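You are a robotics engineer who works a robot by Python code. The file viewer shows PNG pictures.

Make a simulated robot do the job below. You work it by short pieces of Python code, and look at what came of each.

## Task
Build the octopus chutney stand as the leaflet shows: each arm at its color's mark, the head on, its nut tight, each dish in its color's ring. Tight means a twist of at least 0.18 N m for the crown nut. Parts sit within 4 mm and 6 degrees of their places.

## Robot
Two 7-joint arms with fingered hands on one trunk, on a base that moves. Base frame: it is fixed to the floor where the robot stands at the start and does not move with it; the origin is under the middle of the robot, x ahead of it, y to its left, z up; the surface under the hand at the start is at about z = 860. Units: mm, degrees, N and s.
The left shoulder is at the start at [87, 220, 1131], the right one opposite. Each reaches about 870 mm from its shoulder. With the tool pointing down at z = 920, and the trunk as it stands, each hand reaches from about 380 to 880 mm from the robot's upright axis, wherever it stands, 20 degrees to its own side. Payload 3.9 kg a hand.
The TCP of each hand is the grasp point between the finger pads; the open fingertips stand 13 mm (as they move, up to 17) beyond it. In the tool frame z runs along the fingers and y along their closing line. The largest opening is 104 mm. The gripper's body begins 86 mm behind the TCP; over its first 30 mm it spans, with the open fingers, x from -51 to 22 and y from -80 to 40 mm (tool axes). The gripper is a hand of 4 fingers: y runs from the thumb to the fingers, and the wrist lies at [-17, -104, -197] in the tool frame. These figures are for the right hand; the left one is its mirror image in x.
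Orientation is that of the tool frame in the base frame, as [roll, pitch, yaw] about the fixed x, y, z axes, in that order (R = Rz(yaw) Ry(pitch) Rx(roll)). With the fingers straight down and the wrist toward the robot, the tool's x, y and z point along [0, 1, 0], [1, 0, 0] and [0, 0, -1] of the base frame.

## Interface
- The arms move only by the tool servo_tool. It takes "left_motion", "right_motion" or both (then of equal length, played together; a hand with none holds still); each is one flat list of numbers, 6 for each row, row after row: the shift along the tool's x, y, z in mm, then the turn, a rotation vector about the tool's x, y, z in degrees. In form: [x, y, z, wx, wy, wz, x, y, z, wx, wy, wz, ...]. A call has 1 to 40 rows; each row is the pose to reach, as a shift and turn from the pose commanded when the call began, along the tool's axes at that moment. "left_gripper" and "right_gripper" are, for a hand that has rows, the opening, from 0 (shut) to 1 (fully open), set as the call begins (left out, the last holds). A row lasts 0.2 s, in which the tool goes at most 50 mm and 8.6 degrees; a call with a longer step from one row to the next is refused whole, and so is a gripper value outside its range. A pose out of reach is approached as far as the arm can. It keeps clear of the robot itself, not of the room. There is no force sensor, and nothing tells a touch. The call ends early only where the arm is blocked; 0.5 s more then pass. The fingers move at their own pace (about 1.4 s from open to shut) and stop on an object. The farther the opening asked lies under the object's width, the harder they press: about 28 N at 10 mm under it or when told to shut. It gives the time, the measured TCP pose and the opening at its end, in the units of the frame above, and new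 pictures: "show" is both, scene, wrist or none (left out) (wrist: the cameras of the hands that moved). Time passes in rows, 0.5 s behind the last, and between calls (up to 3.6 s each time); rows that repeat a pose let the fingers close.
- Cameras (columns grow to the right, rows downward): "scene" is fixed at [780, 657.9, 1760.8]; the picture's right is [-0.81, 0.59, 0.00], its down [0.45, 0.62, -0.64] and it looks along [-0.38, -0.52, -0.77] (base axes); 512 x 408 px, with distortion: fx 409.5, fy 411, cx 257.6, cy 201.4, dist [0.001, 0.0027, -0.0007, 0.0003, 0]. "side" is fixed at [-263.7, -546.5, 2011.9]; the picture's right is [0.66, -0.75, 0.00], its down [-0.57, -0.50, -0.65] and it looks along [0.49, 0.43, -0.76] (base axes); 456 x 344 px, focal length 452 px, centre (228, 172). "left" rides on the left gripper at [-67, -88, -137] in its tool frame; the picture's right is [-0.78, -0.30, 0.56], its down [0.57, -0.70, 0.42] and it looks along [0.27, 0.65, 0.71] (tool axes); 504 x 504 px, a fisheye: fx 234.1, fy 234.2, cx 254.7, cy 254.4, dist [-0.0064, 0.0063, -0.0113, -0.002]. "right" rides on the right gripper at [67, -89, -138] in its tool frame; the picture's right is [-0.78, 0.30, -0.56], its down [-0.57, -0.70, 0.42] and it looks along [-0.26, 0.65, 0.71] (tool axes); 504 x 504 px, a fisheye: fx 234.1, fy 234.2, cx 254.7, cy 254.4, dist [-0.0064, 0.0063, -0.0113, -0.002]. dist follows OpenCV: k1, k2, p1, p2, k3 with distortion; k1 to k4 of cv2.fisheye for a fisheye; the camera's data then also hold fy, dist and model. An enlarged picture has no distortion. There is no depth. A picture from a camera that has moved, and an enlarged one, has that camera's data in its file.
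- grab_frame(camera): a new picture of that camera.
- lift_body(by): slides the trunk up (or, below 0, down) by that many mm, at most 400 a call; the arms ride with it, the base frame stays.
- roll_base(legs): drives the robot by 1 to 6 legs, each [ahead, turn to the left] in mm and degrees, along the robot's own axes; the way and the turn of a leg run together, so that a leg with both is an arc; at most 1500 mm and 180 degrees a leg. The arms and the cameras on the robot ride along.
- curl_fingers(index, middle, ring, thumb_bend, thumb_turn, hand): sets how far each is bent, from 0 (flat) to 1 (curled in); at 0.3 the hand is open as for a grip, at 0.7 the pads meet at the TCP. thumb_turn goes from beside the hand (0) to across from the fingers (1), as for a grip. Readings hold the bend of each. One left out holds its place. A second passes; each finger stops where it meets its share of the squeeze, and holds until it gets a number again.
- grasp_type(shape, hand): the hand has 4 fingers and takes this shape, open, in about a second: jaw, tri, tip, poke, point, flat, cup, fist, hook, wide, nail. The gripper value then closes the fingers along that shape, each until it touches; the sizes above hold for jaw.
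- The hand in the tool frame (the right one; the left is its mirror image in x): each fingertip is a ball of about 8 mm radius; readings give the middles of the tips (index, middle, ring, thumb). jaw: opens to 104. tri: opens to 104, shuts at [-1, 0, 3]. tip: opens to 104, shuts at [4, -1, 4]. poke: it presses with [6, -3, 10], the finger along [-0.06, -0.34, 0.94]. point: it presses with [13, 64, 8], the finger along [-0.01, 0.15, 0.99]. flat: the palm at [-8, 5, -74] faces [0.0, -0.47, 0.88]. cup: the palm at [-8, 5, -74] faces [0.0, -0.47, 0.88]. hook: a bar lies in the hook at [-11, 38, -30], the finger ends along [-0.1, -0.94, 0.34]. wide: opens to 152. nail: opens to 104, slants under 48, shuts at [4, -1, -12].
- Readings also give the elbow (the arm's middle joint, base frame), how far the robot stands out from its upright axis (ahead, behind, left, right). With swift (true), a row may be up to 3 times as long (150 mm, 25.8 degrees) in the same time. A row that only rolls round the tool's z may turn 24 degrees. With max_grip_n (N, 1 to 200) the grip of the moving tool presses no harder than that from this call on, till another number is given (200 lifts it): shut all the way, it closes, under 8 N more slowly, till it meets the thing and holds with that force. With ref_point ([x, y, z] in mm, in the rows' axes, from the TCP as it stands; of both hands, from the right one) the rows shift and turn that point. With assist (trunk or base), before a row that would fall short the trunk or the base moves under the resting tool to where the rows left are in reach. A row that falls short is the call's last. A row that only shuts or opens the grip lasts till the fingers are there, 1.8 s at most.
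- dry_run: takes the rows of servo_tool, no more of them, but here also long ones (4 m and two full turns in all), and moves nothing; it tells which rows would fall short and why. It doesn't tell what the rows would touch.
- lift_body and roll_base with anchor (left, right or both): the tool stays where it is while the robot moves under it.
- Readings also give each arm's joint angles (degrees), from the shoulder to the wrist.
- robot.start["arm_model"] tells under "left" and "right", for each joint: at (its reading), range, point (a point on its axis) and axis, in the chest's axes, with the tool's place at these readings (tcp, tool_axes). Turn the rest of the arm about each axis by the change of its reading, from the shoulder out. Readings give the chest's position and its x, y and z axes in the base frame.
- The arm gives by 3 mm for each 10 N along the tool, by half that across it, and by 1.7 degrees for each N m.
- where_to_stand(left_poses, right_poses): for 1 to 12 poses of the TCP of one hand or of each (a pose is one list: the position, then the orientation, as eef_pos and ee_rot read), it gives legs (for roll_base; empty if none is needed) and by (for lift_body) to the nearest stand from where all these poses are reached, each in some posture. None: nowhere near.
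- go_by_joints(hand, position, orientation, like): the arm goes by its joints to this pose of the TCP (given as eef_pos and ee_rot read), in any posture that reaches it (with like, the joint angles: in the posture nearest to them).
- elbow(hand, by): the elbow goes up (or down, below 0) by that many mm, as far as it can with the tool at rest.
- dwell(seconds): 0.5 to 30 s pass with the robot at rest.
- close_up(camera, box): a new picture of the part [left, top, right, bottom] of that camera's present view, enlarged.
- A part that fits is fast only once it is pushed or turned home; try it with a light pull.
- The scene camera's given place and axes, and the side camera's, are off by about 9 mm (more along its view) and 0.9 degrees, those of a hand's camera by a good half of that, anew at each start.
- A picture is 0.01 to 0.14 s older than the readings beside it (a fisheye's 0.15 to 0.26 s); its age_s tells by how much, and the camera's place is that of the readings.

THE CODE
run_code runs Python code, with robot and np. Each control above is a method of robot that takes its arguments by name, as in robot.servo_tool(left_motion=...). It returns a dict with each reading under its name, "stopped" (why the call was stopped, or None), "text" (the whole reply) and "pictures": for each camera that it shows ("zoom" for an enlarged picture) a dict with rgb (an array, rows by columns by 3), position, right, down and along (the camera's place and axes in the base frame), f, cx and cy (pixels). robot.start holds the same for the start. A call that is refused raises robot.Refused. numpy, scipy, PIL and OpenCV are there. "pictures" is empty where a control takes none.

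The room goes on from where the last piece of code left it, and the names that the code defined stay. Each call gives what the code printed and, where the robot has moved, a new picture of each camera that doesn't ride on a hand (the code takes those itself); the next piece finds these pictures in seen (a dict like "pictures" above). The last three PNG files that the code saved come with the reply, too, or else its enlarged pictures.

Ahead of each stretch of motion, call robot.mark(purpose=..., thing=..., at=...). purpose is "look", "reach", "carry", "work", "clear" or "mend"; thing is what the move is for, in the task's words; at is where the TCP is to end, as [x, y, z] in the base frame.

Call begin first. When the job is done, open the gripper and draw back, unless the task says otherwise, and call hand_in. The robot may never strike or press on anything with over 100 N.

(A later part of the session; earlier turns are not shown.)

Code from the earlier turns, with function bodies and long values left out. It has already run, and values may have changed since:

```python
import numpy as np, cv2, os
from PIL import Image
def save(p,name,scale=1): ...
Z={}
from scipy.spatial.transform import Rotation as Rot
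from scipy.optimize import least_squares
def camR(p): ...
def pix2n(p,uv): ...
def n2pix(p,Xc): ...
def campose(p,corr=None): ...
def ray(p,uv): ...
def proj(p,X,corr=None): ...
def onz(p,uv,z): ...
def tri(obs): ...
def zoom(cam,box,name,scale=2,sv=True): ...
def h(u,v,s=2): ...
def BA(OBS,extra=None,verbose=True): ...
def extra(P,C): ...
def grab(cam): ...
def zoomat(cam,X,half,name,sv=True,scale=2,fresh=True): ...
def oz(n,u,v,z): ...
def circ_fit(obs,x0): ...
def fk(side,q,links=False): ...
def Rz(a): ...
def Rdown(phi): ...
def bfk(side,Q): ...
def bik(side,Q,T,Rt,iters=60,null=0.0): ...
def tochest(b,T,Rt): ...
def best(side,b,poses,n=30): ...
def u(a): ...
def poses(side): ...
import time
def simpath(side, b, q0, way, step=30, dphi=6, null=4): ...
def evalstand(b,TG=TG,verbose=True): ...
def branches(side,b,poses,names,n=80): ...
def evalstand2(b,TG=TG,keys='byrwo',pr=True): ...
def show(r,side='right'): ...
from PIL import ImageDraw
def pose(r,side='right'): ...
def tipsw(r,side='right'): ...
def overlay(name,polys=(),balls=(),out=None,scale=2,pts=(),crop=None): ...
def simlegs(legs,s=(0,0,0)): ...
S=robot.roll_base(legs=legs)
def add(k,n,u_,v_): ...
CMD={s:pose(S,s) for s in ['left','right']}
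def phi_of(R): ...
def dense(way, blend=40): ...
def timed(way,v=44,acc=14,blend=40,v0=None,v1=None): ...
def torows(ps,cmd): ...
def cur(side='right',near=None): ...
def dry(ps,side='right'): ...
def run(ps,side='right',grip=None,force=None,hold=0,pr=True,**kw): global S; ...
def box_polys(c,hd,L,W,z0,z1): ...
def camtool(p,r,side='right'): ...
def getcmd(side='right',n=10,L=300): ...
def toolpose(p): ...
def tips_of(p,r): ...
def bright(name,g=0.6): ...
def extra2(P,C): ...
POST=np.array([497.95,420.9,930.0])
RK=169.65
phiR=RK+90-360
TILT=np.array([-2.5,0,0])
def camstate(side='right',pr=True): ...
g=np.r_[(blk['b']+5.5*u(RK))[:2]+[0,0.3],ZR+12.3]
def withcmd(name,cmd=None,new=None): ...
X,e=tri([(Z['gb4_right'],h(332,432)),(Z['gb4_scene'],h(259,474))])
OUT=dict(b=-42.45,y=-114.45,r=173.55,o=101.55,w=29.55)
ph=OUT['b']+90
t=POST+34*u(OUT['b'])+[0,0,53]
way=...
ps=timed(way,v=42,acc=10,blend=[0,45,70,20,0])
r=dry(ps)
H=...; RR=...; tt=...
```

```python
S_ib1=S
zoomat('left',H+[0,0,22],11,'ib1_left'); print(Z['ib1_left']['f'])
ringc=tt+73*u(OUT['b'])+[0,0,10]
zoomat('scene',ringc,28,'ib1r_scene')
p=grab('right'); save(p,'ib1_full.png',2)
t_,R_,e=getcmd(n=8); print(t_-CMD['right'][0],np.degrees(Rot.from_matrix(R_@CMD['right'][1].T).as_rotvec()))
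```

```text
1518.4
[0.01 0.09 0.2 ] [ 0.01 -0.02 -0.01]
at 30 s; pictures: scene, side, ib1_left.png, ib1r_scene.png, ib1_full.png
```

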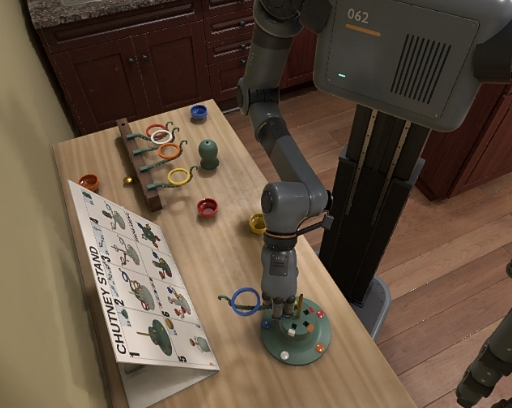

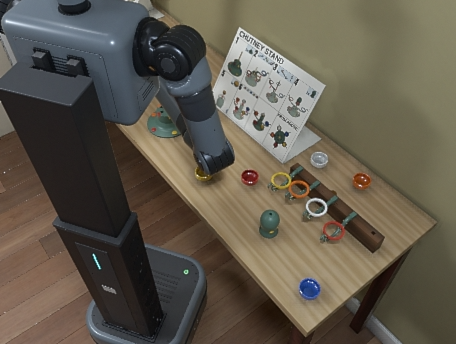

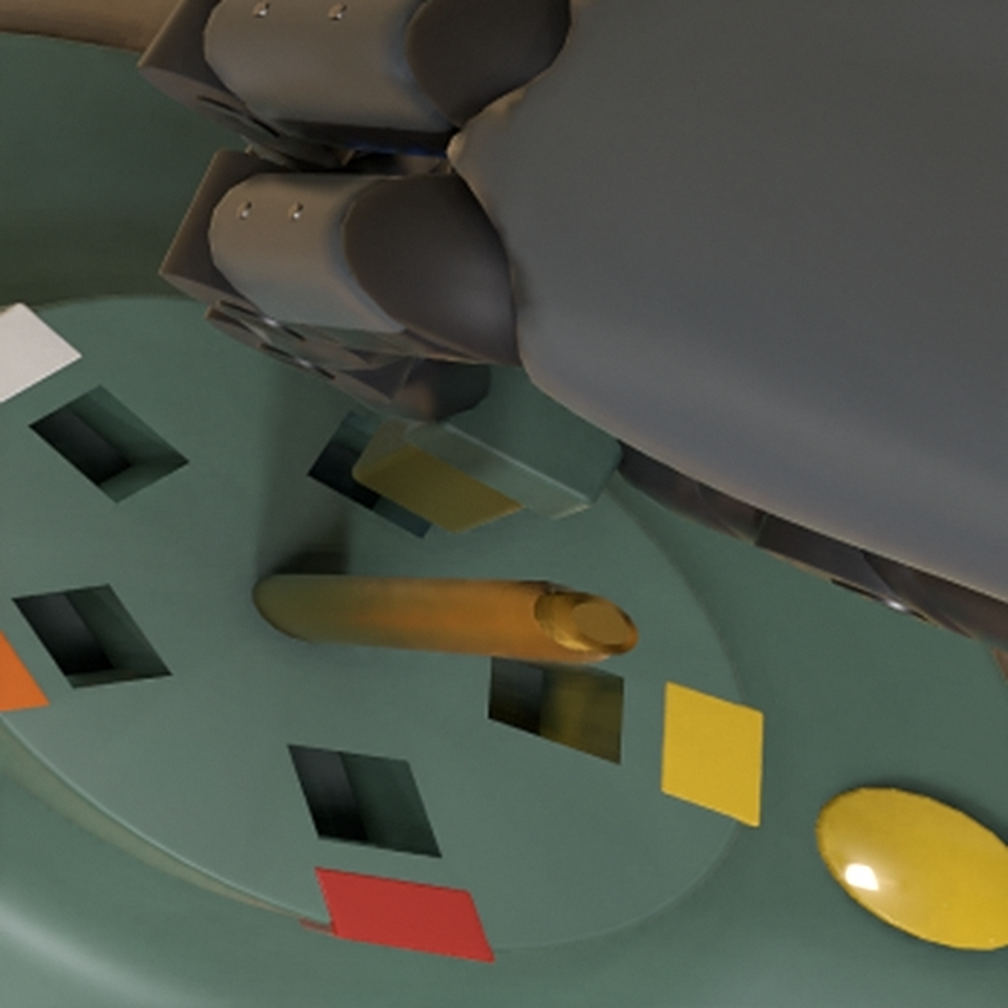

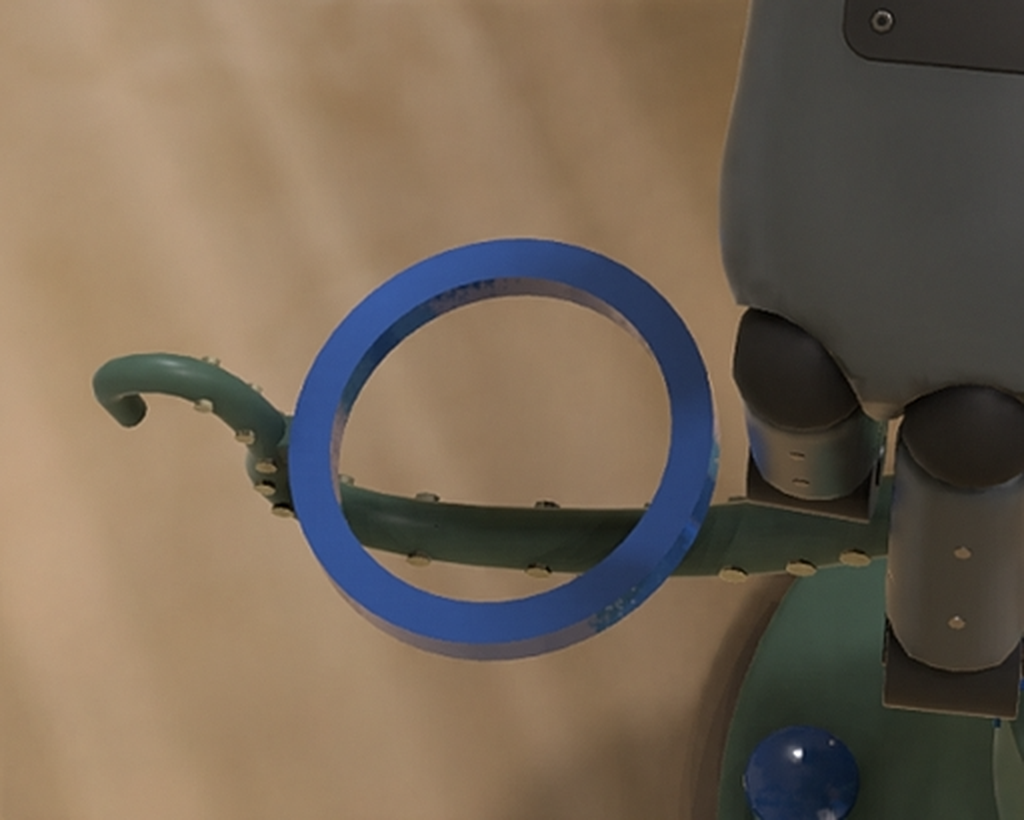

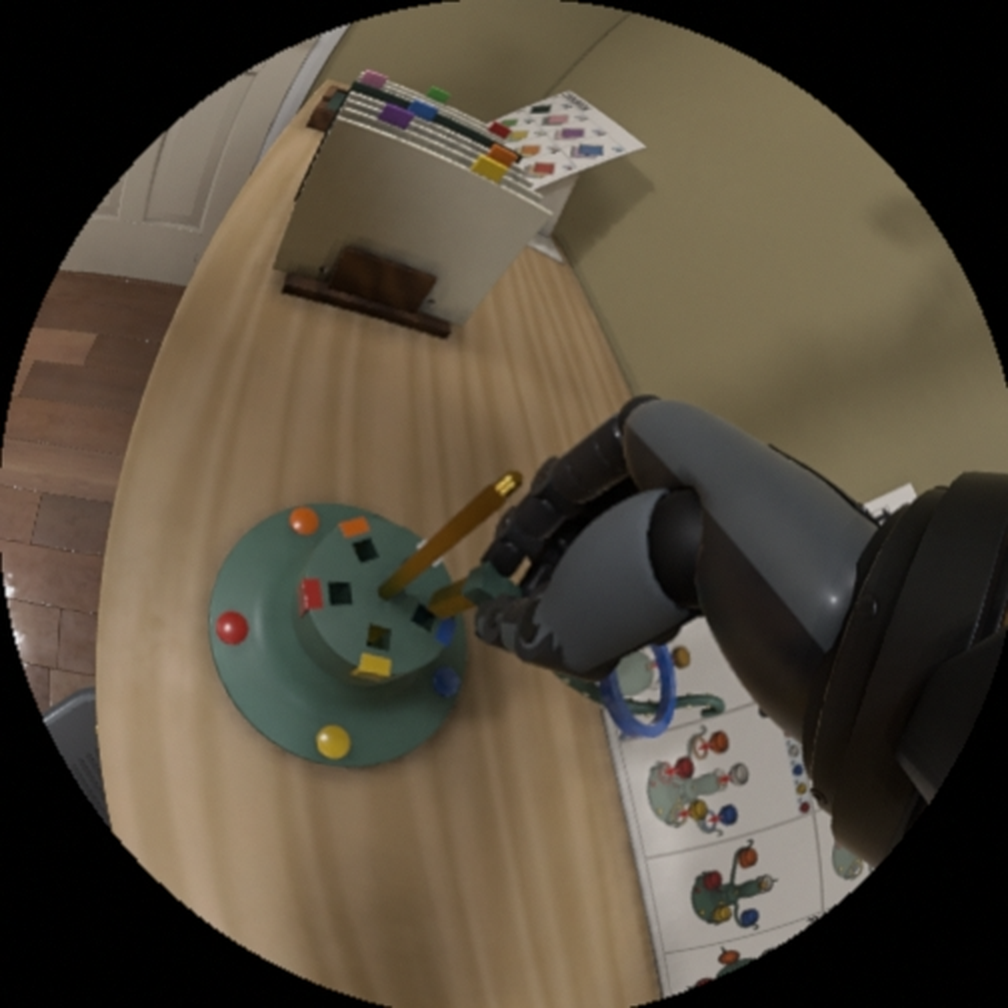

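```python
from scipy.ndimage import map_coordinates, gaussian_filter
def rv(v): return Rot.from_rotvec(np.radians(v)).as_matrix()
def prep(p):
    if 'g' not in p: p['g']=gaussian_filter((p['rgb']/255.)**0.7,(0.7,0.7,0))
    return p['g']
def find_edges(p,uv,nrm,rg):
    g=prep(p); H_,W_=g.shape[:2]; s=np.arange(-rg-1.5,rg+1.51,0.25); tg=np.c_[-nrm[:,1],nrm[:,0]]
    prof=0
    for k in (-1,0,1):
        X=uv[:,None]+s[None,:,None]*nrm[:,None]+k*tg[:,None]
        prof=prof+np.stack([map_coordinates(g[...,c],[X[...,1],X[...,0]],order=1,mode='nearest') for c in range(3)],-1)/3
    gr=np.linalg.norm(prof[:,6:]-prof[:,:-6],axis=-1)/1.5; ss=s[3:-3]
    pk=np.zeros_like(gr,bool); pk[:,1:-1]=(gr[:,1:-1]>=gr[:,:-2])&(gr[:,1:-1]>gr[:,2:])
    sc=np.where(pk,np.minimum(gr,0.06)*np.exp(-0.5*(ss/(0.8*rg))**2)+0.05*gr,0); j=np.clip(sc.argmax(1),2,len(ss)-3); i=np.arange(len(uv))
    a,b,c=gr[i,j-2],gr[i,j],gr[i,j+2]; off=ss[j]+0.5*np.clip(0.5*(a-c)/np.minimum(a-2*b+c,-1e-9),-1,1)
    ok=(sc[i,j]>0)&(b>0.008)&(uv[:,0]>3)&(uv[:,0]<W_-4)&(uv[:,1]>3)&(uv[:,1]<H_-4)
    return uv+off[:,None]*nrm,ok,b
def seg(a,b,n,m=0.12):
    a=np.array(a,float);b=np.array(b,float); s=np.linspace(m,1-m,n)[:,None]; d=(b-a)/np.linalg.norm(b-a)
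    return a+s*(b-a),np.tile(d,(n,1))
def silh(Pc,Tn,r,o,outw):
    nn=np.cross(Tn,Pc-o); nn/=np.linalg.norm(nn,axis=1,keepdims=True); sg=np.sign((nn*outw).sum(1))[:,None]
    return Pc+r*nn*sg,Tn
def circ(c,R,n,a0=0,a1=360):
    th=np.radians(np.linspace(a0,a1,n,endpoint=False)); return np.array(c)+R*np.c_[np.cos(th),np.sin(th),0*th],np.c_[-np.sin(th),np.cos(th),0*th]
def cat(L): return np.concatenate([l[0] for l in L]),np.concatenate([l[1] for l in L])
def boxsil(lo,hi,r,o,o0,dens=1.0,skip=()):
    # silhouette edges of a rounded box, camera o (edge choice by o0), all in the box frame
    L=[]
    for ax in range(3):
        b,c=[i for i in range(3) if i!=ax]
        for sb in (-1,1):
            for sc in (-1,1):
                vb=(o0[b]>hi[b]) if sb>0 else (o0[b]<lo[b]); vc=(o0[c]>hi[c]) if sc>0 else (o0[c]<lo[c])
                if vb==vc or (c,sc) in skip or (b,sb) in skip: continue
                A=np.zeros(3); A[b]=(hi[b]-r) if sb>0 else lo[b]+r; A[c]=(hi[c]-r) if sc>0 else lo[c]+r; B=A.copy(); A[ax]=lo[ax]+r; B[ax]=hi[ax]-r
                ow=np.zeros(3); ow[b]=sb; ow[c]=sc
                Pc,Tn=seg(A,B,dens[ax],0.08); L.append(silh(Pc,Tn,r,o,ow))
    return L
def hit_caps(o,Pw,caps):
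    # True where the sight line o->P passes a capsule before P
    out=np.zeros(len(Pw),bool); D=Pw-o; Ln=np.linalg.norm(D,axis=1); D=D/Ln[:,None]
    for a,b,r in caps:
        a=np.array(a,float);b=np.array(b,float); n=max(1,int(np.linalg.norm(b-a)/(0.5*r))+1)
        Cc=a+np.linspace(0,1,n)[:,None]*(b-a)-o; tt_=D@Cc.T; d2=(Cc**2).sum(1)[None]-tt_**2
        out|=((d2<r*r)&(tt_<Ln[:,None]-0.3*r)&(tt_>0)).any(1)
    return out
def hit_box(o,Pl,lo,hi,eps=0.7):
    D=Pl-o; Ln=np.linalg.norm(D,axis=1); D=D/Ln[:,None]; t1=(np.array(lo)-o)/D; t2=(np.array(hi)-o)/D
    tn=np.minimum(t1,t2).max(1); tf=np.maximum(t1,t2).min(1); return (tn<tf)&(tn<Ln-eps)
HUB=dict(rh=21.9,s=10.5,t0=30.0,t1=37.5,tw=13.0,tz=0.4,rp=4.0)
def hub_model(hp,D,o):
    # hp: x,y,z,yaw of the blue hole
    L=[]; c=np.array(hp[:3])
    for i in range(5):
        e=u(hp[3]+72*i); f=u(hp[3]+72*i+90); a=D['s']/2; m=c+D['rh']*e
        q=[m+a*e+a*f,m-a*e+a*f,m-a*e-a*f,m+a*e-a*f]
        L+=[seg(q[j],q[(j+1)%4],5,.2) for j in range(4)]
        z=np.array([0,0,D['tz']]); w=D['tw']/2
        L+=[seg(c+z+D['t0']*e+w*f,c+z+D['t0']*e-w*f,5,.2),seg(c+z+D['t0']*e+w*f,c+z+(D['t0']+6)*e+w*f,3,.25),seg(c+z+D['t0']*e-w*f,c+z+(D['t0']+6)*e-w*f,3,.25)]
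    Pc,Tn=seg(c+[0,0,6],c+[0,0,88],14,0); side=np.cross([0,0,1],c-o)
    L+=[silh(Pc,Tn,D['rp'],o,side),silh(Pc,Tn,D['rp'],o,-side)]
    return cat(L)
def cam_with(p,dl):
    o,R=campose(p); return o+dl[:3],rv(dl[3:])@R
def prj(p,oR,X): return n2pix(p,(X-oR[0])@oR[1])
def edgefit(x0,views,model,prior,ranges=(8,4,2,1.5),occ=None,sig=0.5,pr=True):
    # model(x,name)-> (o,R),P,T ; prior(x)->residuals
    x=np.array(x0,float)
    for rg in ranges:
        M={}
        for n in views:
            oR,Pw,Tw=model(x,n,x); uv=prj(Z[n],oR,Pw); d=prj(Z[n],oR,Pw+0.2*Tw)-uv; d/=np.linalg.norm(d,axis=1,keepdims=True); nr=np.c_[-d[:,1],d[:,0]]
            q,ok,st=find_edges(Z[n],uv,nr,rg)
            if occ: ok&=~occ(x,n,oR[0],Pw)
            M[n]=(q,nr,ok)
        xr=x.copy()
        def res(x):
            r=[]
            for n in views:
                oR,Pw,Tw=model(x,n,xr); q,nr,ok=M[n]; e=((prj(Z[n],oR,Pw[ok])-q[ok])*nr[ok]).sum(1)/sig
                fs=max(1.0,rg/3); r.append(np.sign(e)*fs*np.sqrt(np.log1p((e/fs)**2)))
            return np.r_[np.concatenate(r),prior(x)]
        s=least_squares(res,x,method='lm',diff_step=None,x_scale=1.0,max_nfev=40*len(x)); x=s.x
    info={}
    for n in views:
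        oR,Pw,Tw=model(x,n,xr); q,nr,ok=M[n]; e=((prj(Z[n],oR,Pw)-q)*nr).sum(1); info[n]=(prj(Z[n],oR,Pw),q,ok,e)
        if pr: print('  ',n,'n',ok.sum(),'med|e| %.2f'%np.median(np.abs(e[ok])) if ok.any() else '','inl',(np.abs(e[ok])<0.7).sum())
    sd=np.sqrt(np.diag(np.linalg.pinv(s.jac.T@s.jac)))
    return x,sd,info
def drawfit(n,info,out=None,br=True):
    p=Z[bright(n)] if br else Z[n]; im=Image.fromarray(p['rgb']); im=im.resize((im.width*2,im.height*2),Image.LANCZOS); d=ImageDraw.Draw(im)
    uv,q,ok,e=info[n]
    for a,k,ee in zip(uv,ok,e):
        x,y=(a+.5)*2-.5; d.ellipse([x-1.5,y-1.5,x+1.5,y+1.5],fill=((0,255,0) if abs(ee)<0.7 else (255,0,0)) if k else (0,0,255))
    im.save((out or n+'_fit')+'.png')
def hand_caps(t,R,tips):
    W=lambda v:t+R@np.array(v,float); tp=np.array(tips); c=[]
    for i in (0,1): c+=[(W(tp[i]),W(tp[i]+[1,16,-14]),9.5),(W(tp[i]+[1,16,-14]),W([tp[i][0]+2,52,-42]),12),(W([tp[i][0]+2,52,-42]),W([tp[i][0]+2,32,-85]),13)]
    c+=[(W(tp[3]),W(tp[3]+[0,-12,-14]),10.5),(W(tp[3]+[0,-12,-14]),W([0,-42,-45]),13),(W([0,-42,-45]),W([0,-40,-100]),19)]
    c+=[(W([-32,40,-45]),W([-30,0,-60]),13),(W([0,20,-100]),W([-2,-50,-135]),24),(W([-28,20,-100]),W([-28,-50,-135]),24),(W([-17,-50,-130]),W([-17,-104,-197]),45)]
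    return c
views=['hub_scene0','base_scene','hub_left0','hub_side0','hub_left1','ib1_right','ib1_left','ib1_scene']
keys=list(HUB); nk=len(keys)
tt,RR=toolpose(Z['ib1_right']); HC=hand_caps(tt,RR,S['right_fingertips'])+[(tt+RR@[11,0,0],tt+RR@[11,0,34],9)]
def model(x,n,xr):
    i=views.index(n); oR=cam_with(Z[n],x[4+nk+6*i:10+nk+6*i]); return (oR,)+hub_model(x[:4],dict(zip(keys,x[4:4+nk])),oR[0])
def occ(x,n,o,Pw):
    onpost=np.hypot(*(Pw-x[:3]).T[:2])<6
    m=hit_caps(o,Pw,[(x[:3],x[:3]+[0,0,102],5.0)])&~onpost
    if n.startswith('ib1'): m|=hit_caps(o,Pw,HC)
    return m
def prior(x):
    r=[]
    for i,n in enumerate(views):
        s=(0.3,0.03) if Z[n]['cam'] in('scene','side') else (1.2,0.2)
        r+=list(x[4+nk+6*i:7+nk+6*i]/s[0])+list(x[7+nk+6*i:10+nk+6*i]/s[1])
    return np.array(r+list((x[4:4+nk]-[HUB[k] for k in keys])/2))
x0=np.r_[POST,-42.45,[HUB[k] for k in keys],np.zeros(6*len(views))]
# start the close hand view from picked corners
e_=lambda i:u(-42.45+72*i); hc={i:POST+21.9*e_(i) for i in range(5)}
def pnp(n,pairs,sp=2.0,sr=0.2):
    f=lambda dl:np.r_[np.concatenate([(prj(Z[n],cam_with(Z[n],dl),np.array([X]))[0]-h(*uv)) for X,uv in pairs]),dl[:3]/sp,dl[3:]/sr]
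    return least_squares(f,np.zeros(6)).x
dl=pnp('ib1_right',[(hc[2],(253,181)),(hc[3],(125,380)),(hc[4],(303,576)),(hc[0],(519,474))]); print(dl); x0[4+nk+30:4+nk+36]=dl
dl=pnp('ib1_left',[(hc[1],(109,443)),(hc[2],(92,636)),(hc[3],(364,801))]); print(dl); x0[4+nk+36:4+nk+42]=dl
t0=time.time(); x,sd,info=edgefit(x0,views,model,prior,(5,3,2,1.5),occ); print(time.time()-t0)
print(x[:4],sd[:4]); print(dict(zip(keys,x[4:4+nk].round(2)))); print(x[4+nk:].reshape(-1,6))
xhub=x.copy(); drawfit('ib1_right',info); drawfit('ib1_left',info); drawfit('hub_scene0',info)
```

```text
[-2.29 -0.51 -0.81  0.05  0.13 -0.15]
[ 0.05 -0.53 -1.31 -0.02 -0.03 -0.05]
   hub_scene0 n 178 med|e| 0.07 inl 175
   base_scene n 178 med|e| 0.08 inl 177
   hub_left0 n 172 med|e| 0.08 inl 168
   hub_side0 n 176 med|e| 0.14 inl 176
   hub_left1 n 175 med|e| 0.08 inl 173
   ib1_right n 143 med|e| 0.08 inl 141
   ib1_left n 144 med|e| 0.11 inl 139
   ib1_scene n 129 med|e| 0.08 inl 127
42.66252827644348
[498.81 420.88 930.86 -42.42] [0.29 0.29 0.58 0.03]
{'rh': np.float64(22.0), 's': np.float64(10.7), 't0': np.float64(30.7), 't1': np.float64(37.5), 'tw': np.float64(13.57), 'tz': np.float64(-0.01), 'rp': np.float64(3.91)}
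[[-0.05  0.09 -0.07 -0.03 -0.04 -0.  ]
 [ 0.08  0.06  0.04 -0.02 -0.03  0.  ]
 [ 0.25 -0.5   1.02  0.02 -0.09 -0.  ]
 [ 0.12 -0.06  0.1   0.03 -0.02 -0.03]
 [ 0.06 -0.35 -0.66 -0.02 -0.09 -0.1 ]
 [-2.63 -0.77  1.5   0.07  0.03 -0.34]
 [-0.24 -0.92 -1.72 -0.02 -0.13 -0.1 ]
 [ 0.    0.07 -0.08 -0.03 -0.04 -0.  ]]
at 30 s; pictures: ib1_right_fit.png, ib1_left_fit.png, hub_scene0_fit.png
```

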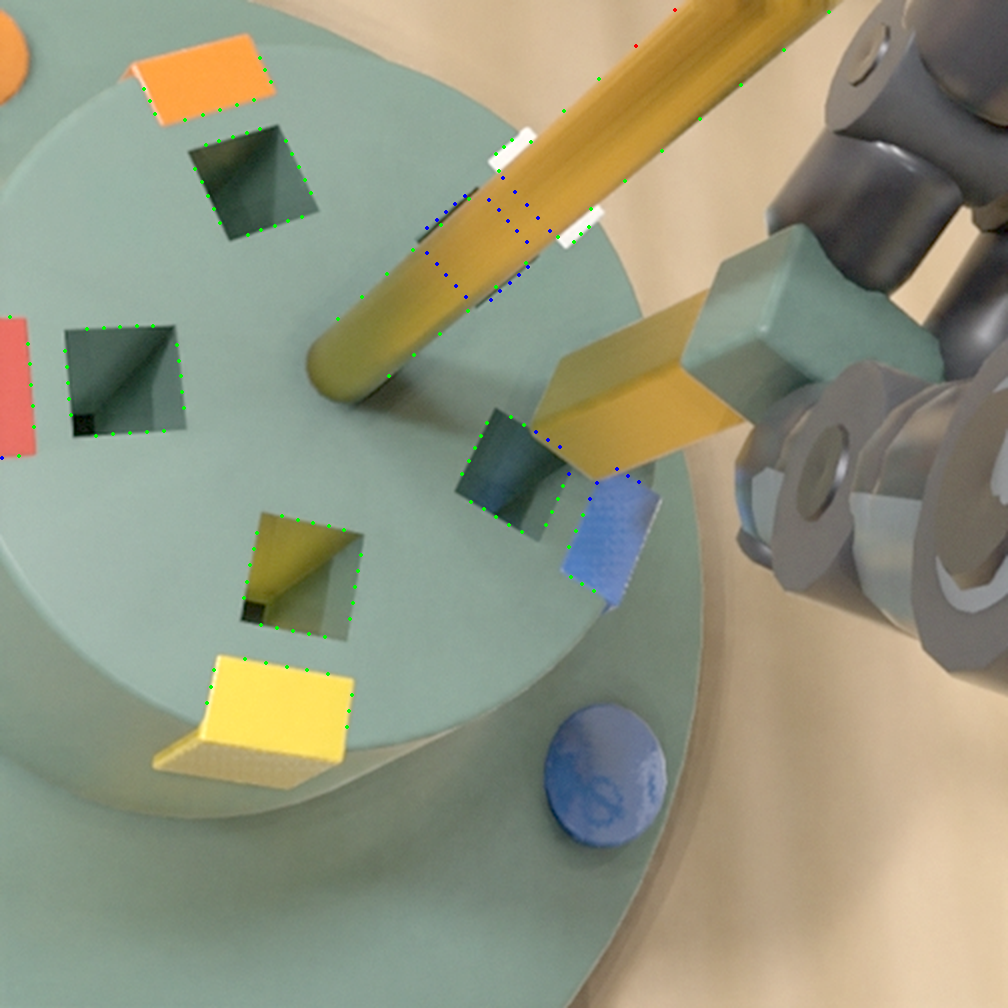

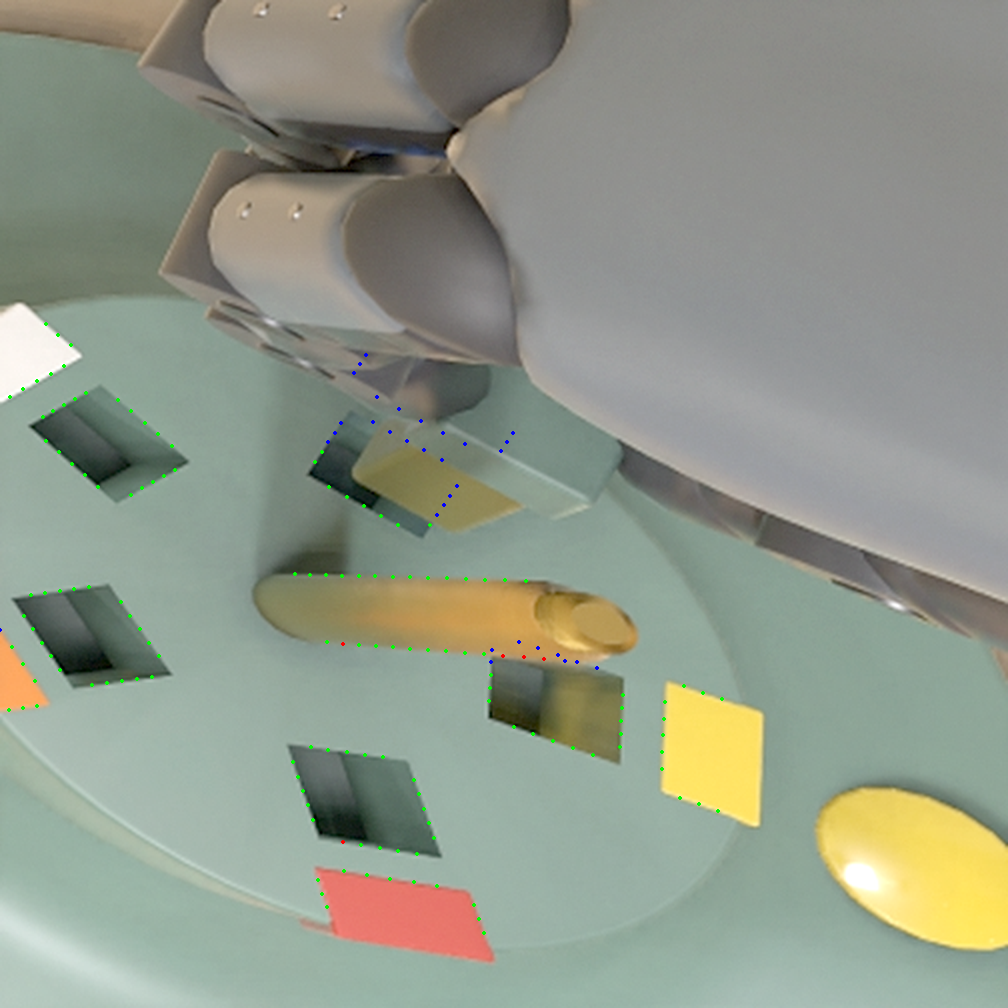

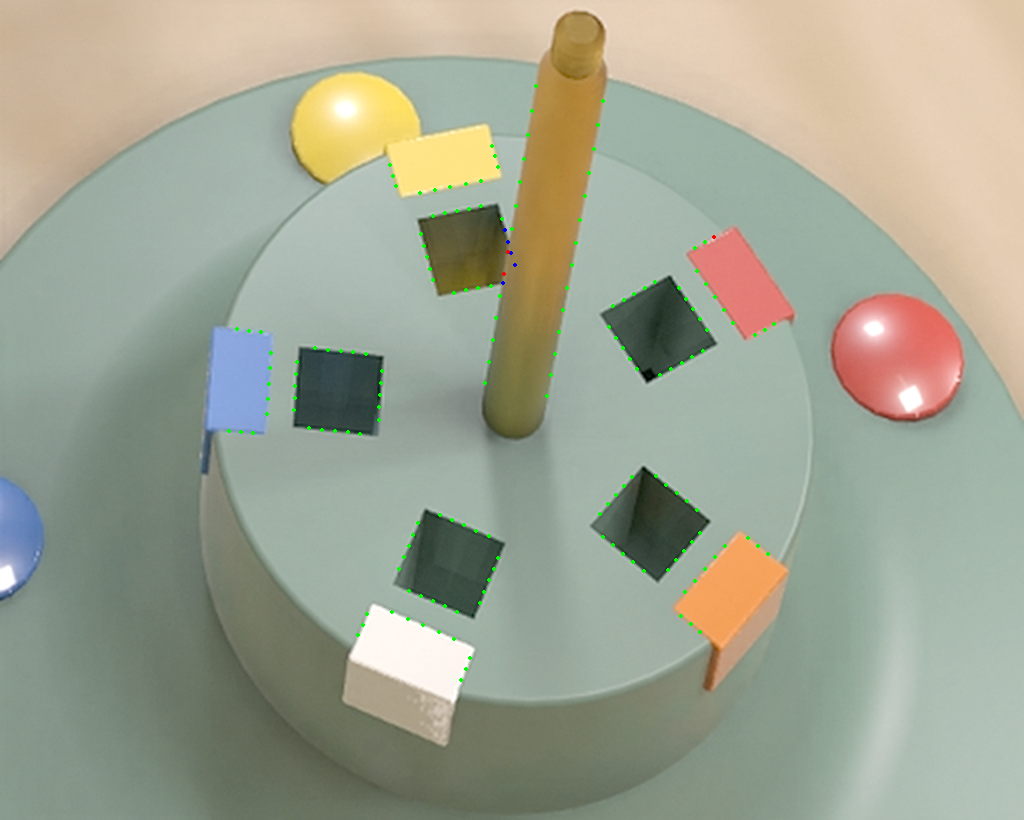

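```python
HP=xhub[:4].copy(); HUB=dict(zip(keys,xhub[4:4+nk])); POST=HP[:3].copy()
DLT={n:xhub[4+nk+6*i:10+nk+6*i] for i,n in enumerate(views)}
DSC=np.mean([DLT[n] for n in ['hub_scene0','base_scene','ib1_scene']],0)
OUT={k:HP[3]+72*i for i,k in enumerate('bwory')}; OUT['y']-=360; print(OUT)
zoomat('right',ringc,42,'ib1r_right',sv=False)
PART=dict(a=4.85,Lp=27.0,bx0=5.2,bx1=16.0,bw=6.25,bh=11.8,rx=84.0,Ro=30.8,Ri=24.6,rhh=6.0,rz=23.5,rr=0.7)
def part_model(pp,D,o,o0,pp0,ring=True,root=True):
    # pp: origin (3), yaw, pitch(about Y), roll(about X)
    Rf=lambda q:Rz(q[3])@rv([q[5],q[4],0]); R=Rf(pp); ol=R.T@(o-pp[:3]); ol0=Rf(pp0).T@(o0-pp0[:3]); L=[]
    if root:
        L+=boxsil([-D['a'],-D['a'],-D['Lp']],[D['a'],D['a'],0],D['rr'],ol,ol0,(7,7,16),skip=[(2,1)])
        L+=boxsil([-D['bx0'],-D['bw'],0],[D['bx1'],D['bw'],D['bh']],D['rr']+0.2,ol,ol0,(12,8,8),skip=[(0,1)])
    if ring:
        c=np.array([D['rx'],0,D['rz']]); az=np.degrees(np.arctan2(ol0[1],ol0[0]-84))
        L+=[circ(c,D['Ro'],20,az+100,az+265),circ(c-[0,0,D['rhh']],D['Ro'],20,az-70,az+75),circ(c,D['Ri'],18,az-70,az+75),circ(c-[0,0,D['rhh']],D['Ri'],12,az+130,az+235)]
    Pl,Tl=cat(L); return Pl@R.T+pp[:3],Tl@R.T
def part_occ(pp,D,o,Pw):
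    R=Rz(pp[3])@rv([pp[5],pp[4],0]); ol=R.T@(o-pp[:3]); Pl=(Pw-pp[:3])@R
    m=hit_box(ol,Pl,[-D['bx0'],-D['bw'],0],[D['bx1'],D['bw'],D['bh']],1.5)&(Pl[:,2]<-0.3)
    m|=(Pl[:,0]>D['rx']+D['Ro']-2.5)
    return m
pviews=['ib1_right','ib1_left','ib1r_scene','ib1r_right']; DLT['ib1r_scene']=DSC; DLT['ib1r_right']=DLT['ib1_right']
ORs={n:cam_with(Z[n],DLT[n]) for n in pviews}
tt=tt+DLT['ib1_right'][:3]; HC=hand_caps(tt,RR,S['right_fingertips'])
def tri2(obs):
    A=np.zeros((3,3));b=np.zeros(3);L=[]
    for n,uv in obs:
        o,R=ORs[n]; d=R@pix2n(Z[n],h(*uv))[0]; M=np.eye(3)-np.outer(d,d); A+=M;b+=M@o;L.append((M,o))
    X=np.linalg.solve(A,b); return X,[round(float(np.linalg.norm(M@(X-o))),2) for M,o in L]
Xa,e=tri2([('ib1_right',(532,430)),('ib1_left',(462,531))]); print(Xa,e,Rz(-OUT['b'])@(Xa-POST))
Xb,e=tri2([('ib1_right',(562,357)),('ib1_left',(352,475))]); print(Xb,e,Rz(-OUT['b'])@(Xb-POST))
Xc,e=tri2([('ib1_right',(683,361)),('ib1_left',(558,518))]); print(Xc,e,Rz(-OUT['b'])@(Xc-POST))
save(Z[bright('ib1r_right')],'ib1r_right.png',2)
```

```text
{'b': np.float64(-42.42212435734388), 'w': np.float64(29.577875642656117), 'o': np.float64(101.57787564265612), 'r': np.float64(173.57787564265612), 'y': np.float64(-114.42212435734388)}
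[508.15 406.33 948.77] [0.25, 0.25] [16.7  -4.45 17.91]
[514.37 413.41 947.5 ] [0.12, 0.12] [16.52  4.98 16.65]
[509.62 404.08 974.88] [0.23, 0.23] [19.31 -5.11 44.03]
at 30 s; pictures: ib1r_right.png
```

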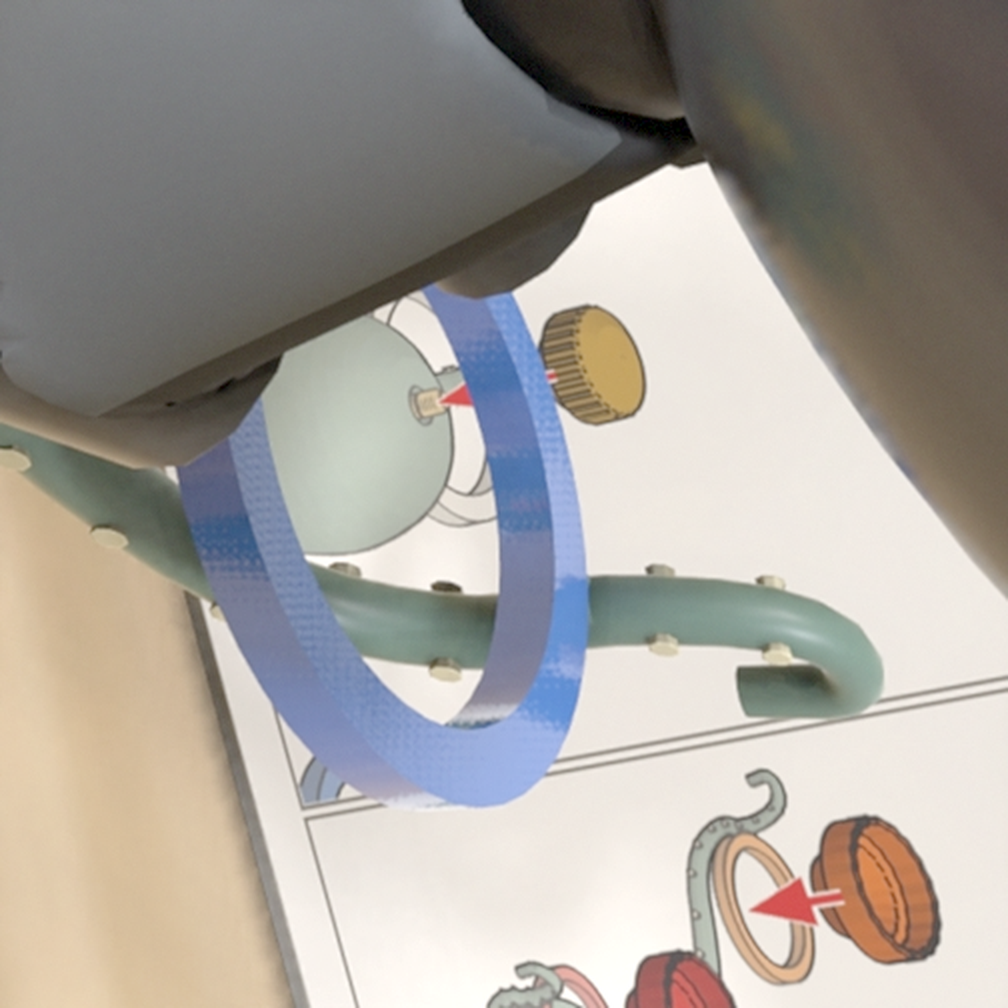

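```python
pk=list(PART)
def pmodel(x,n,xr):
    oR=ORs[n]; return (oR,)+part_model(x[:6],dict(zip(pk,x[6:])),oR[0],oR[0],xr[:6],ring='r_' in n,root='r_' not in n)
def pocc(x,n,o,Pw):
    return part_occ(x[:6],dict(zip(pk,x[6:])),o,Pw)|hit_caps(o,Pw,HC+[(POST,POST+[0,0,102],4.5)])
SIGP=dict(a=.5,Lp=2,bx0=.5,bx1=.3,bw=.5,bh=.7,rx=2,Ro=1,Ri=1,rhh=1,rz=3,rr=.15)
def pprior(x): return np.array([(x[6+i]-PART[k])/SIGP[k] for i,k in enumerate(pk)])
# start values from picked points
def f0(q):
    R=Rz(q[3])@rv([q[5],q[4],0]); W=lambda v:q[:3]+R@np.array(v)
    r=list(W([-4.7,-4.7,-26.8])-Xa)+list(W([-4.7,4.7,-26.8])-Xb)+list(W([-5,-6,.2])-Xc)
    r+=list((prj(Z['ib1r_scene'],ORs['ib1r_scene'],np.array([W([84,0,23.5])]))[0]-h(502,441))/3)
    return r
q=least_squares(f0,np.r_[Xc,-42,5,0]).x; print(q)
t0=time.time(); x,sd,info=edgefit(np.r_[q,[PART[k] for k in pk]],pviews,pmodel,pprior,(10,6,4,2,1.5),pocc); print(time.time()-t0)
print(x[:6],sd[:6]); print({k:round(float(v),2) for k,v in zip(pk,x[6:])})
drawfit('ib1_right',info); drawfit('ib1r_right',info); drawfit('ib1r_scene',info)
```

```text
[517.58 405.28 974.1  -41.3    6.76  -1.72]
   ib1_right n 74 med|e| 0.27 inl 58
   ib1_left n 46 med|e| 0.21 inl 42
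   ib1r_scene n 62 med|e| 0.11 inl 62
   ib1r_right n 1 med|e| 0.10 inl 1
3.971196413040161
[518.06 404.96 972.49 -41.87   8.75  -1.64] [0.05 0.04 0.08 0.06 0.15 0.11]
{'a': 4.77, 'Lp': 26.53, 'bx0': 6.09, 'bx1': 16.0, 'bw': 6.6, 'bh': 11.39, 'rx': 82.85, 'Ro': 30.45, 'Ri': 24.46, 'rhh': 5.88, 'rz': 27.84, 'rr': 0.7}
at 30 s; pictures: ib1_right_fit.png, ib1r_right_fit.png, ib1r_scene_fit.png
```

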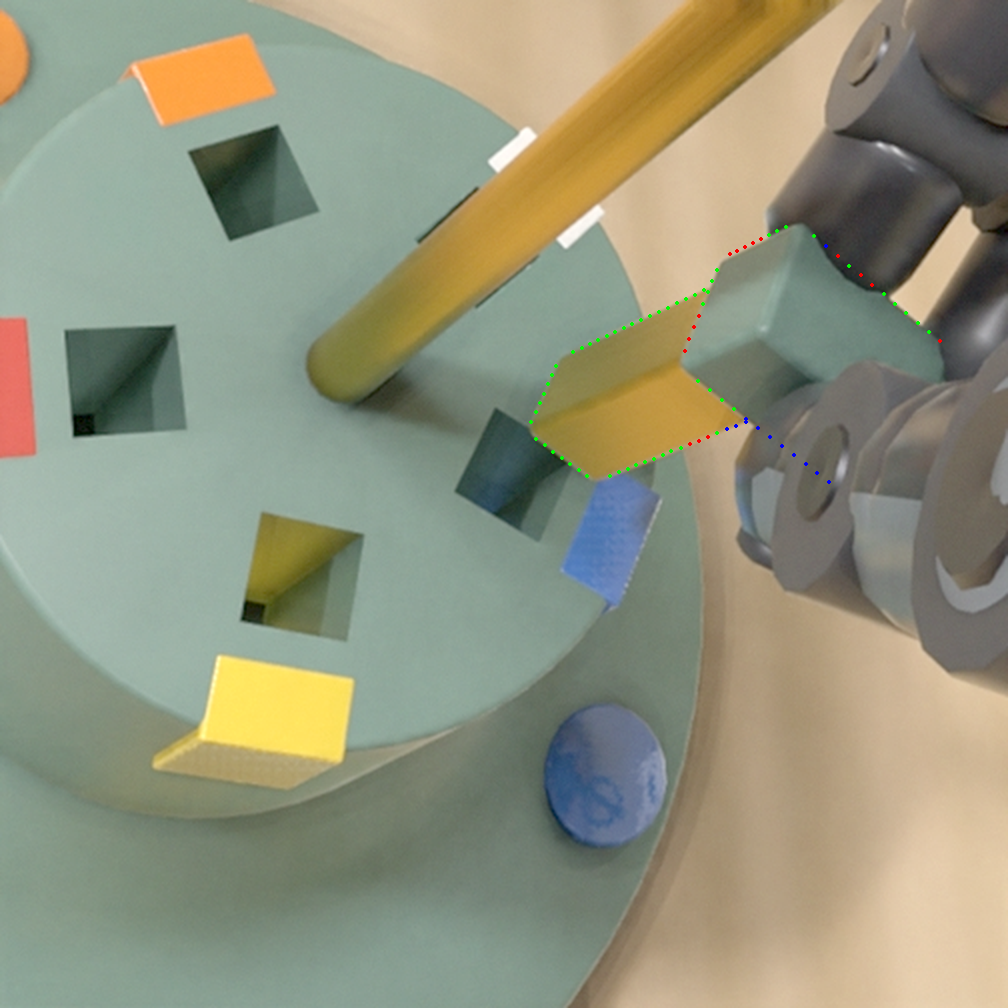

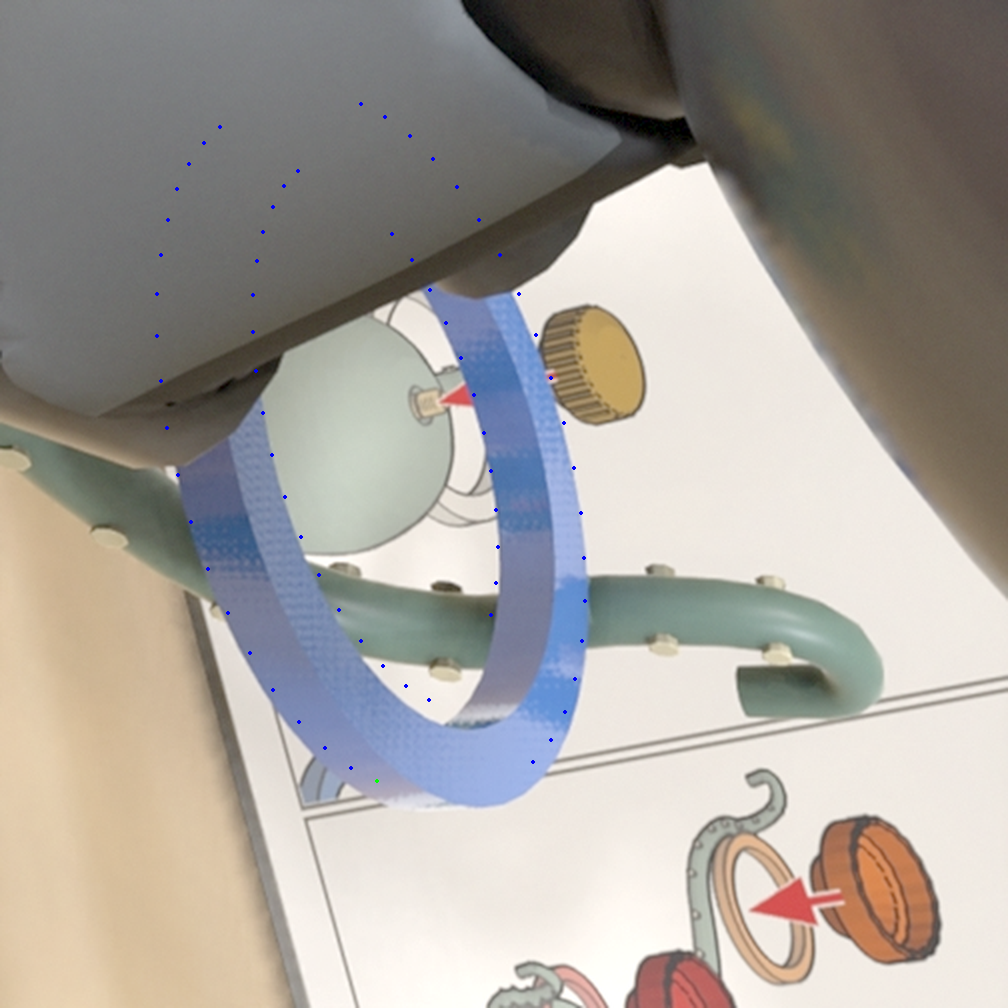

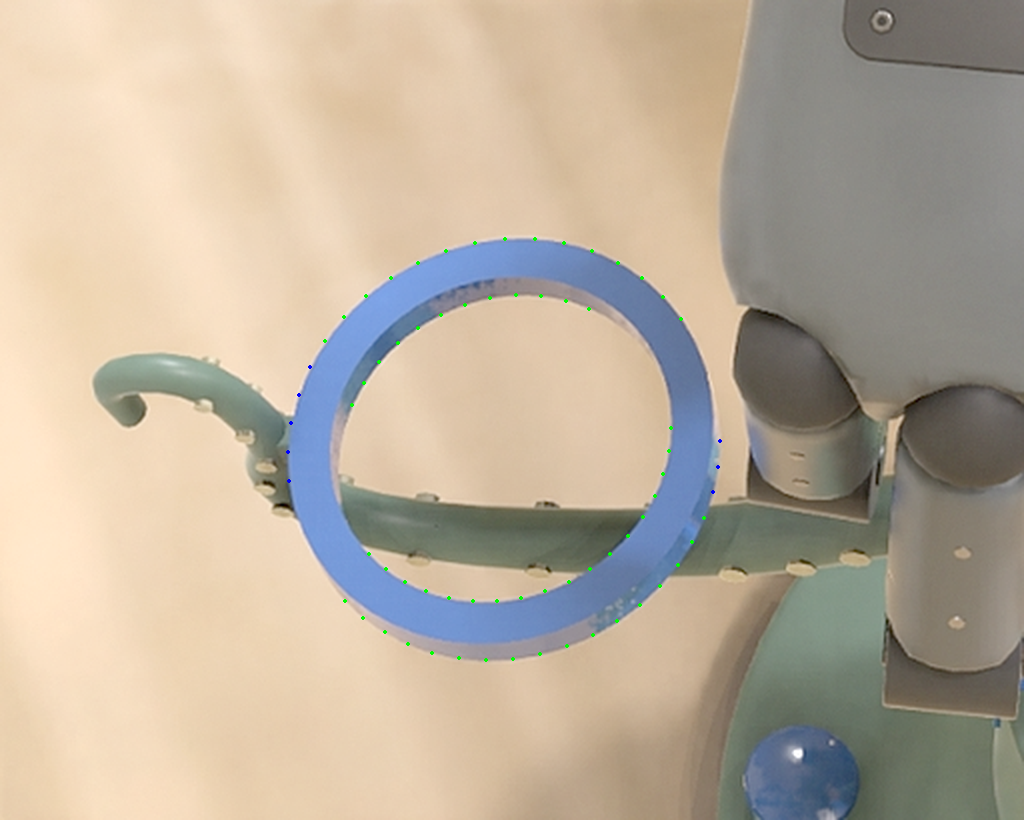

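```python
zoomat('right',x[:3]+[0,0,-7],22,'ib1p_right',sv=False); save(Z[bright('ib1p_right',0.8)],'ib1p_right.png',2)
zoomat('left',x[:3]+[0,0,-7],5,'ib1p_left',sv=False); save(Z[bright('ib1p_left',0.8)],'ib1p_left.png',2)
```

```text
at 30 s; pictures: ib1p_right.png, ib1p_left.png
```

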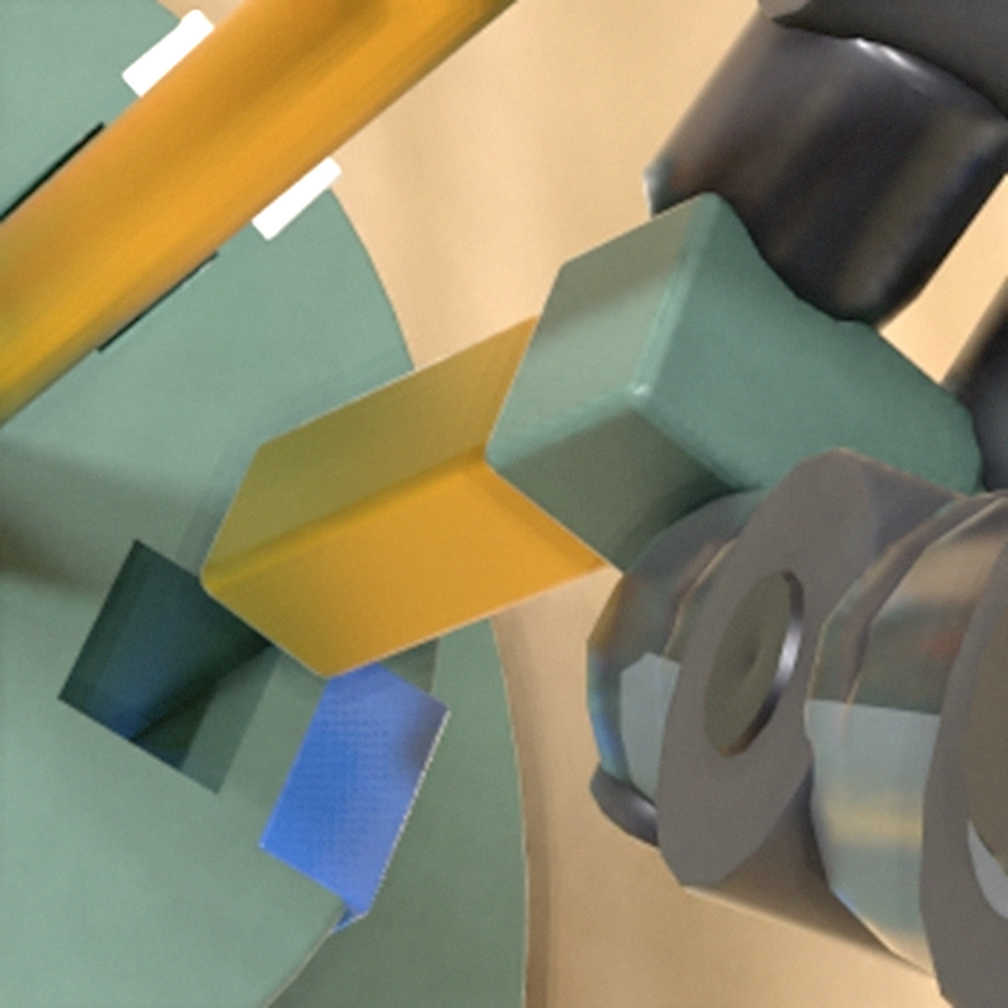

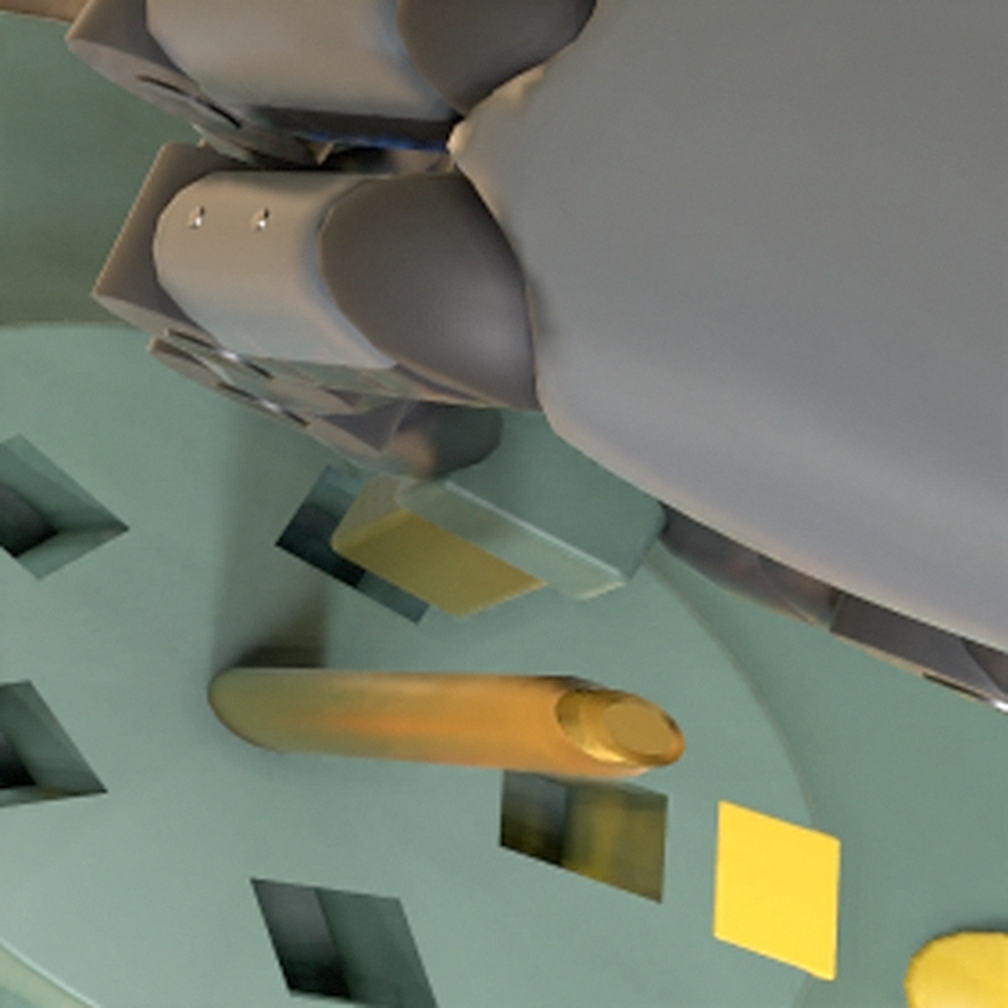

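```python
def hand_caps(t,R,tips):
    W=lambda v:t+R@np.array(v,float); tp=np.array(tips); c=[]
    for i in (0,1): c+=[(W(tp[i]),W(tp[i]+[1,16,-14]),9),(W(tp[i]+[1,16,-14]),W([tp[i][0]+2,52,-42]),12),(W([tp[i][0]+2,52,-42]),W([tp[i][0]+2,32,-85]),13)]
    c+=[(W(tp[3]),W(tp[3]+[0,-12,-14]),10),(W(tp[3]+[0,-12,-14]),W([-2,-34,-40]),12),(W([-2,-34,-40]),W([-5,-25,-90]),15)]
    c+=[(W([-32,40,-45]),W([-30,0,-60]),12),(W([0,20,-100]),W([-2,-30,-135]),22),(W([-28,20,-100]),W([-28,-30,-135]),22),(W([-17,-70,-160]),W([-17,-104,-197]),36)]
    return c
HC=hand_caps(tt,RR,S['right_fingertips'])
ORs['ib1p_right']=cam_with(Z['ib1p_right'],DLT['ib1_right']); ORs['ib1p_left']=cam_with(Z['ib1p_left'],DLT['ib1_left'])
pviews=['ib1p_right','ib1p_left','ib1r_scene','ib1r_right']
PART.update(Ro=30.45,Ri=24.45,rhh=5.9,bx0=4.9,a=4.9,bw=6.3)
pk=list(PART)
x,sd,info=edgefit(np.r_[q,[PART[k] for k in pk]],pviews,pmodel,pprior,(14,9,6,4,2,1.5),pocc)
print(x[:6],sd[:6]); print({k:round(float(v),2) for k,v in zip(pk,x[6:])})
drawfit('ib1p_right',info); drawfit('ib1r_right',info); drawfit('ib1p_left',info)
```

```text
ib1p_right n 69 med|e| 0.23 inl 54
   ib1p_left n 48 med|e| 0.26 inl 44
   ib1r_scene n 64 med|e| 0.20 inl 64
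   ib1r_right n 14 med|e| 0.49 inl 9
[517.88 404.87 972.45 -41.82   8.55  -1.33] [0.03 0.03 0.06 0.04 0.09 0.07]
{'a': 4.81, 'Lp': 26.36, 'bx0': 6.04, 'bx1': 16.0, 'bw': 6.37, 'bh': 11.92, 'rx': 83.17, 'Ro': 30.56, 'Ri': 24.48, 'rhh': 5.69, 'rz': 27.05, 'rr': 0.73}
at 30 s; pictures: ib1p_right_fit.png, ib1r_right_fit.png, ib1p_left_fit.png
```

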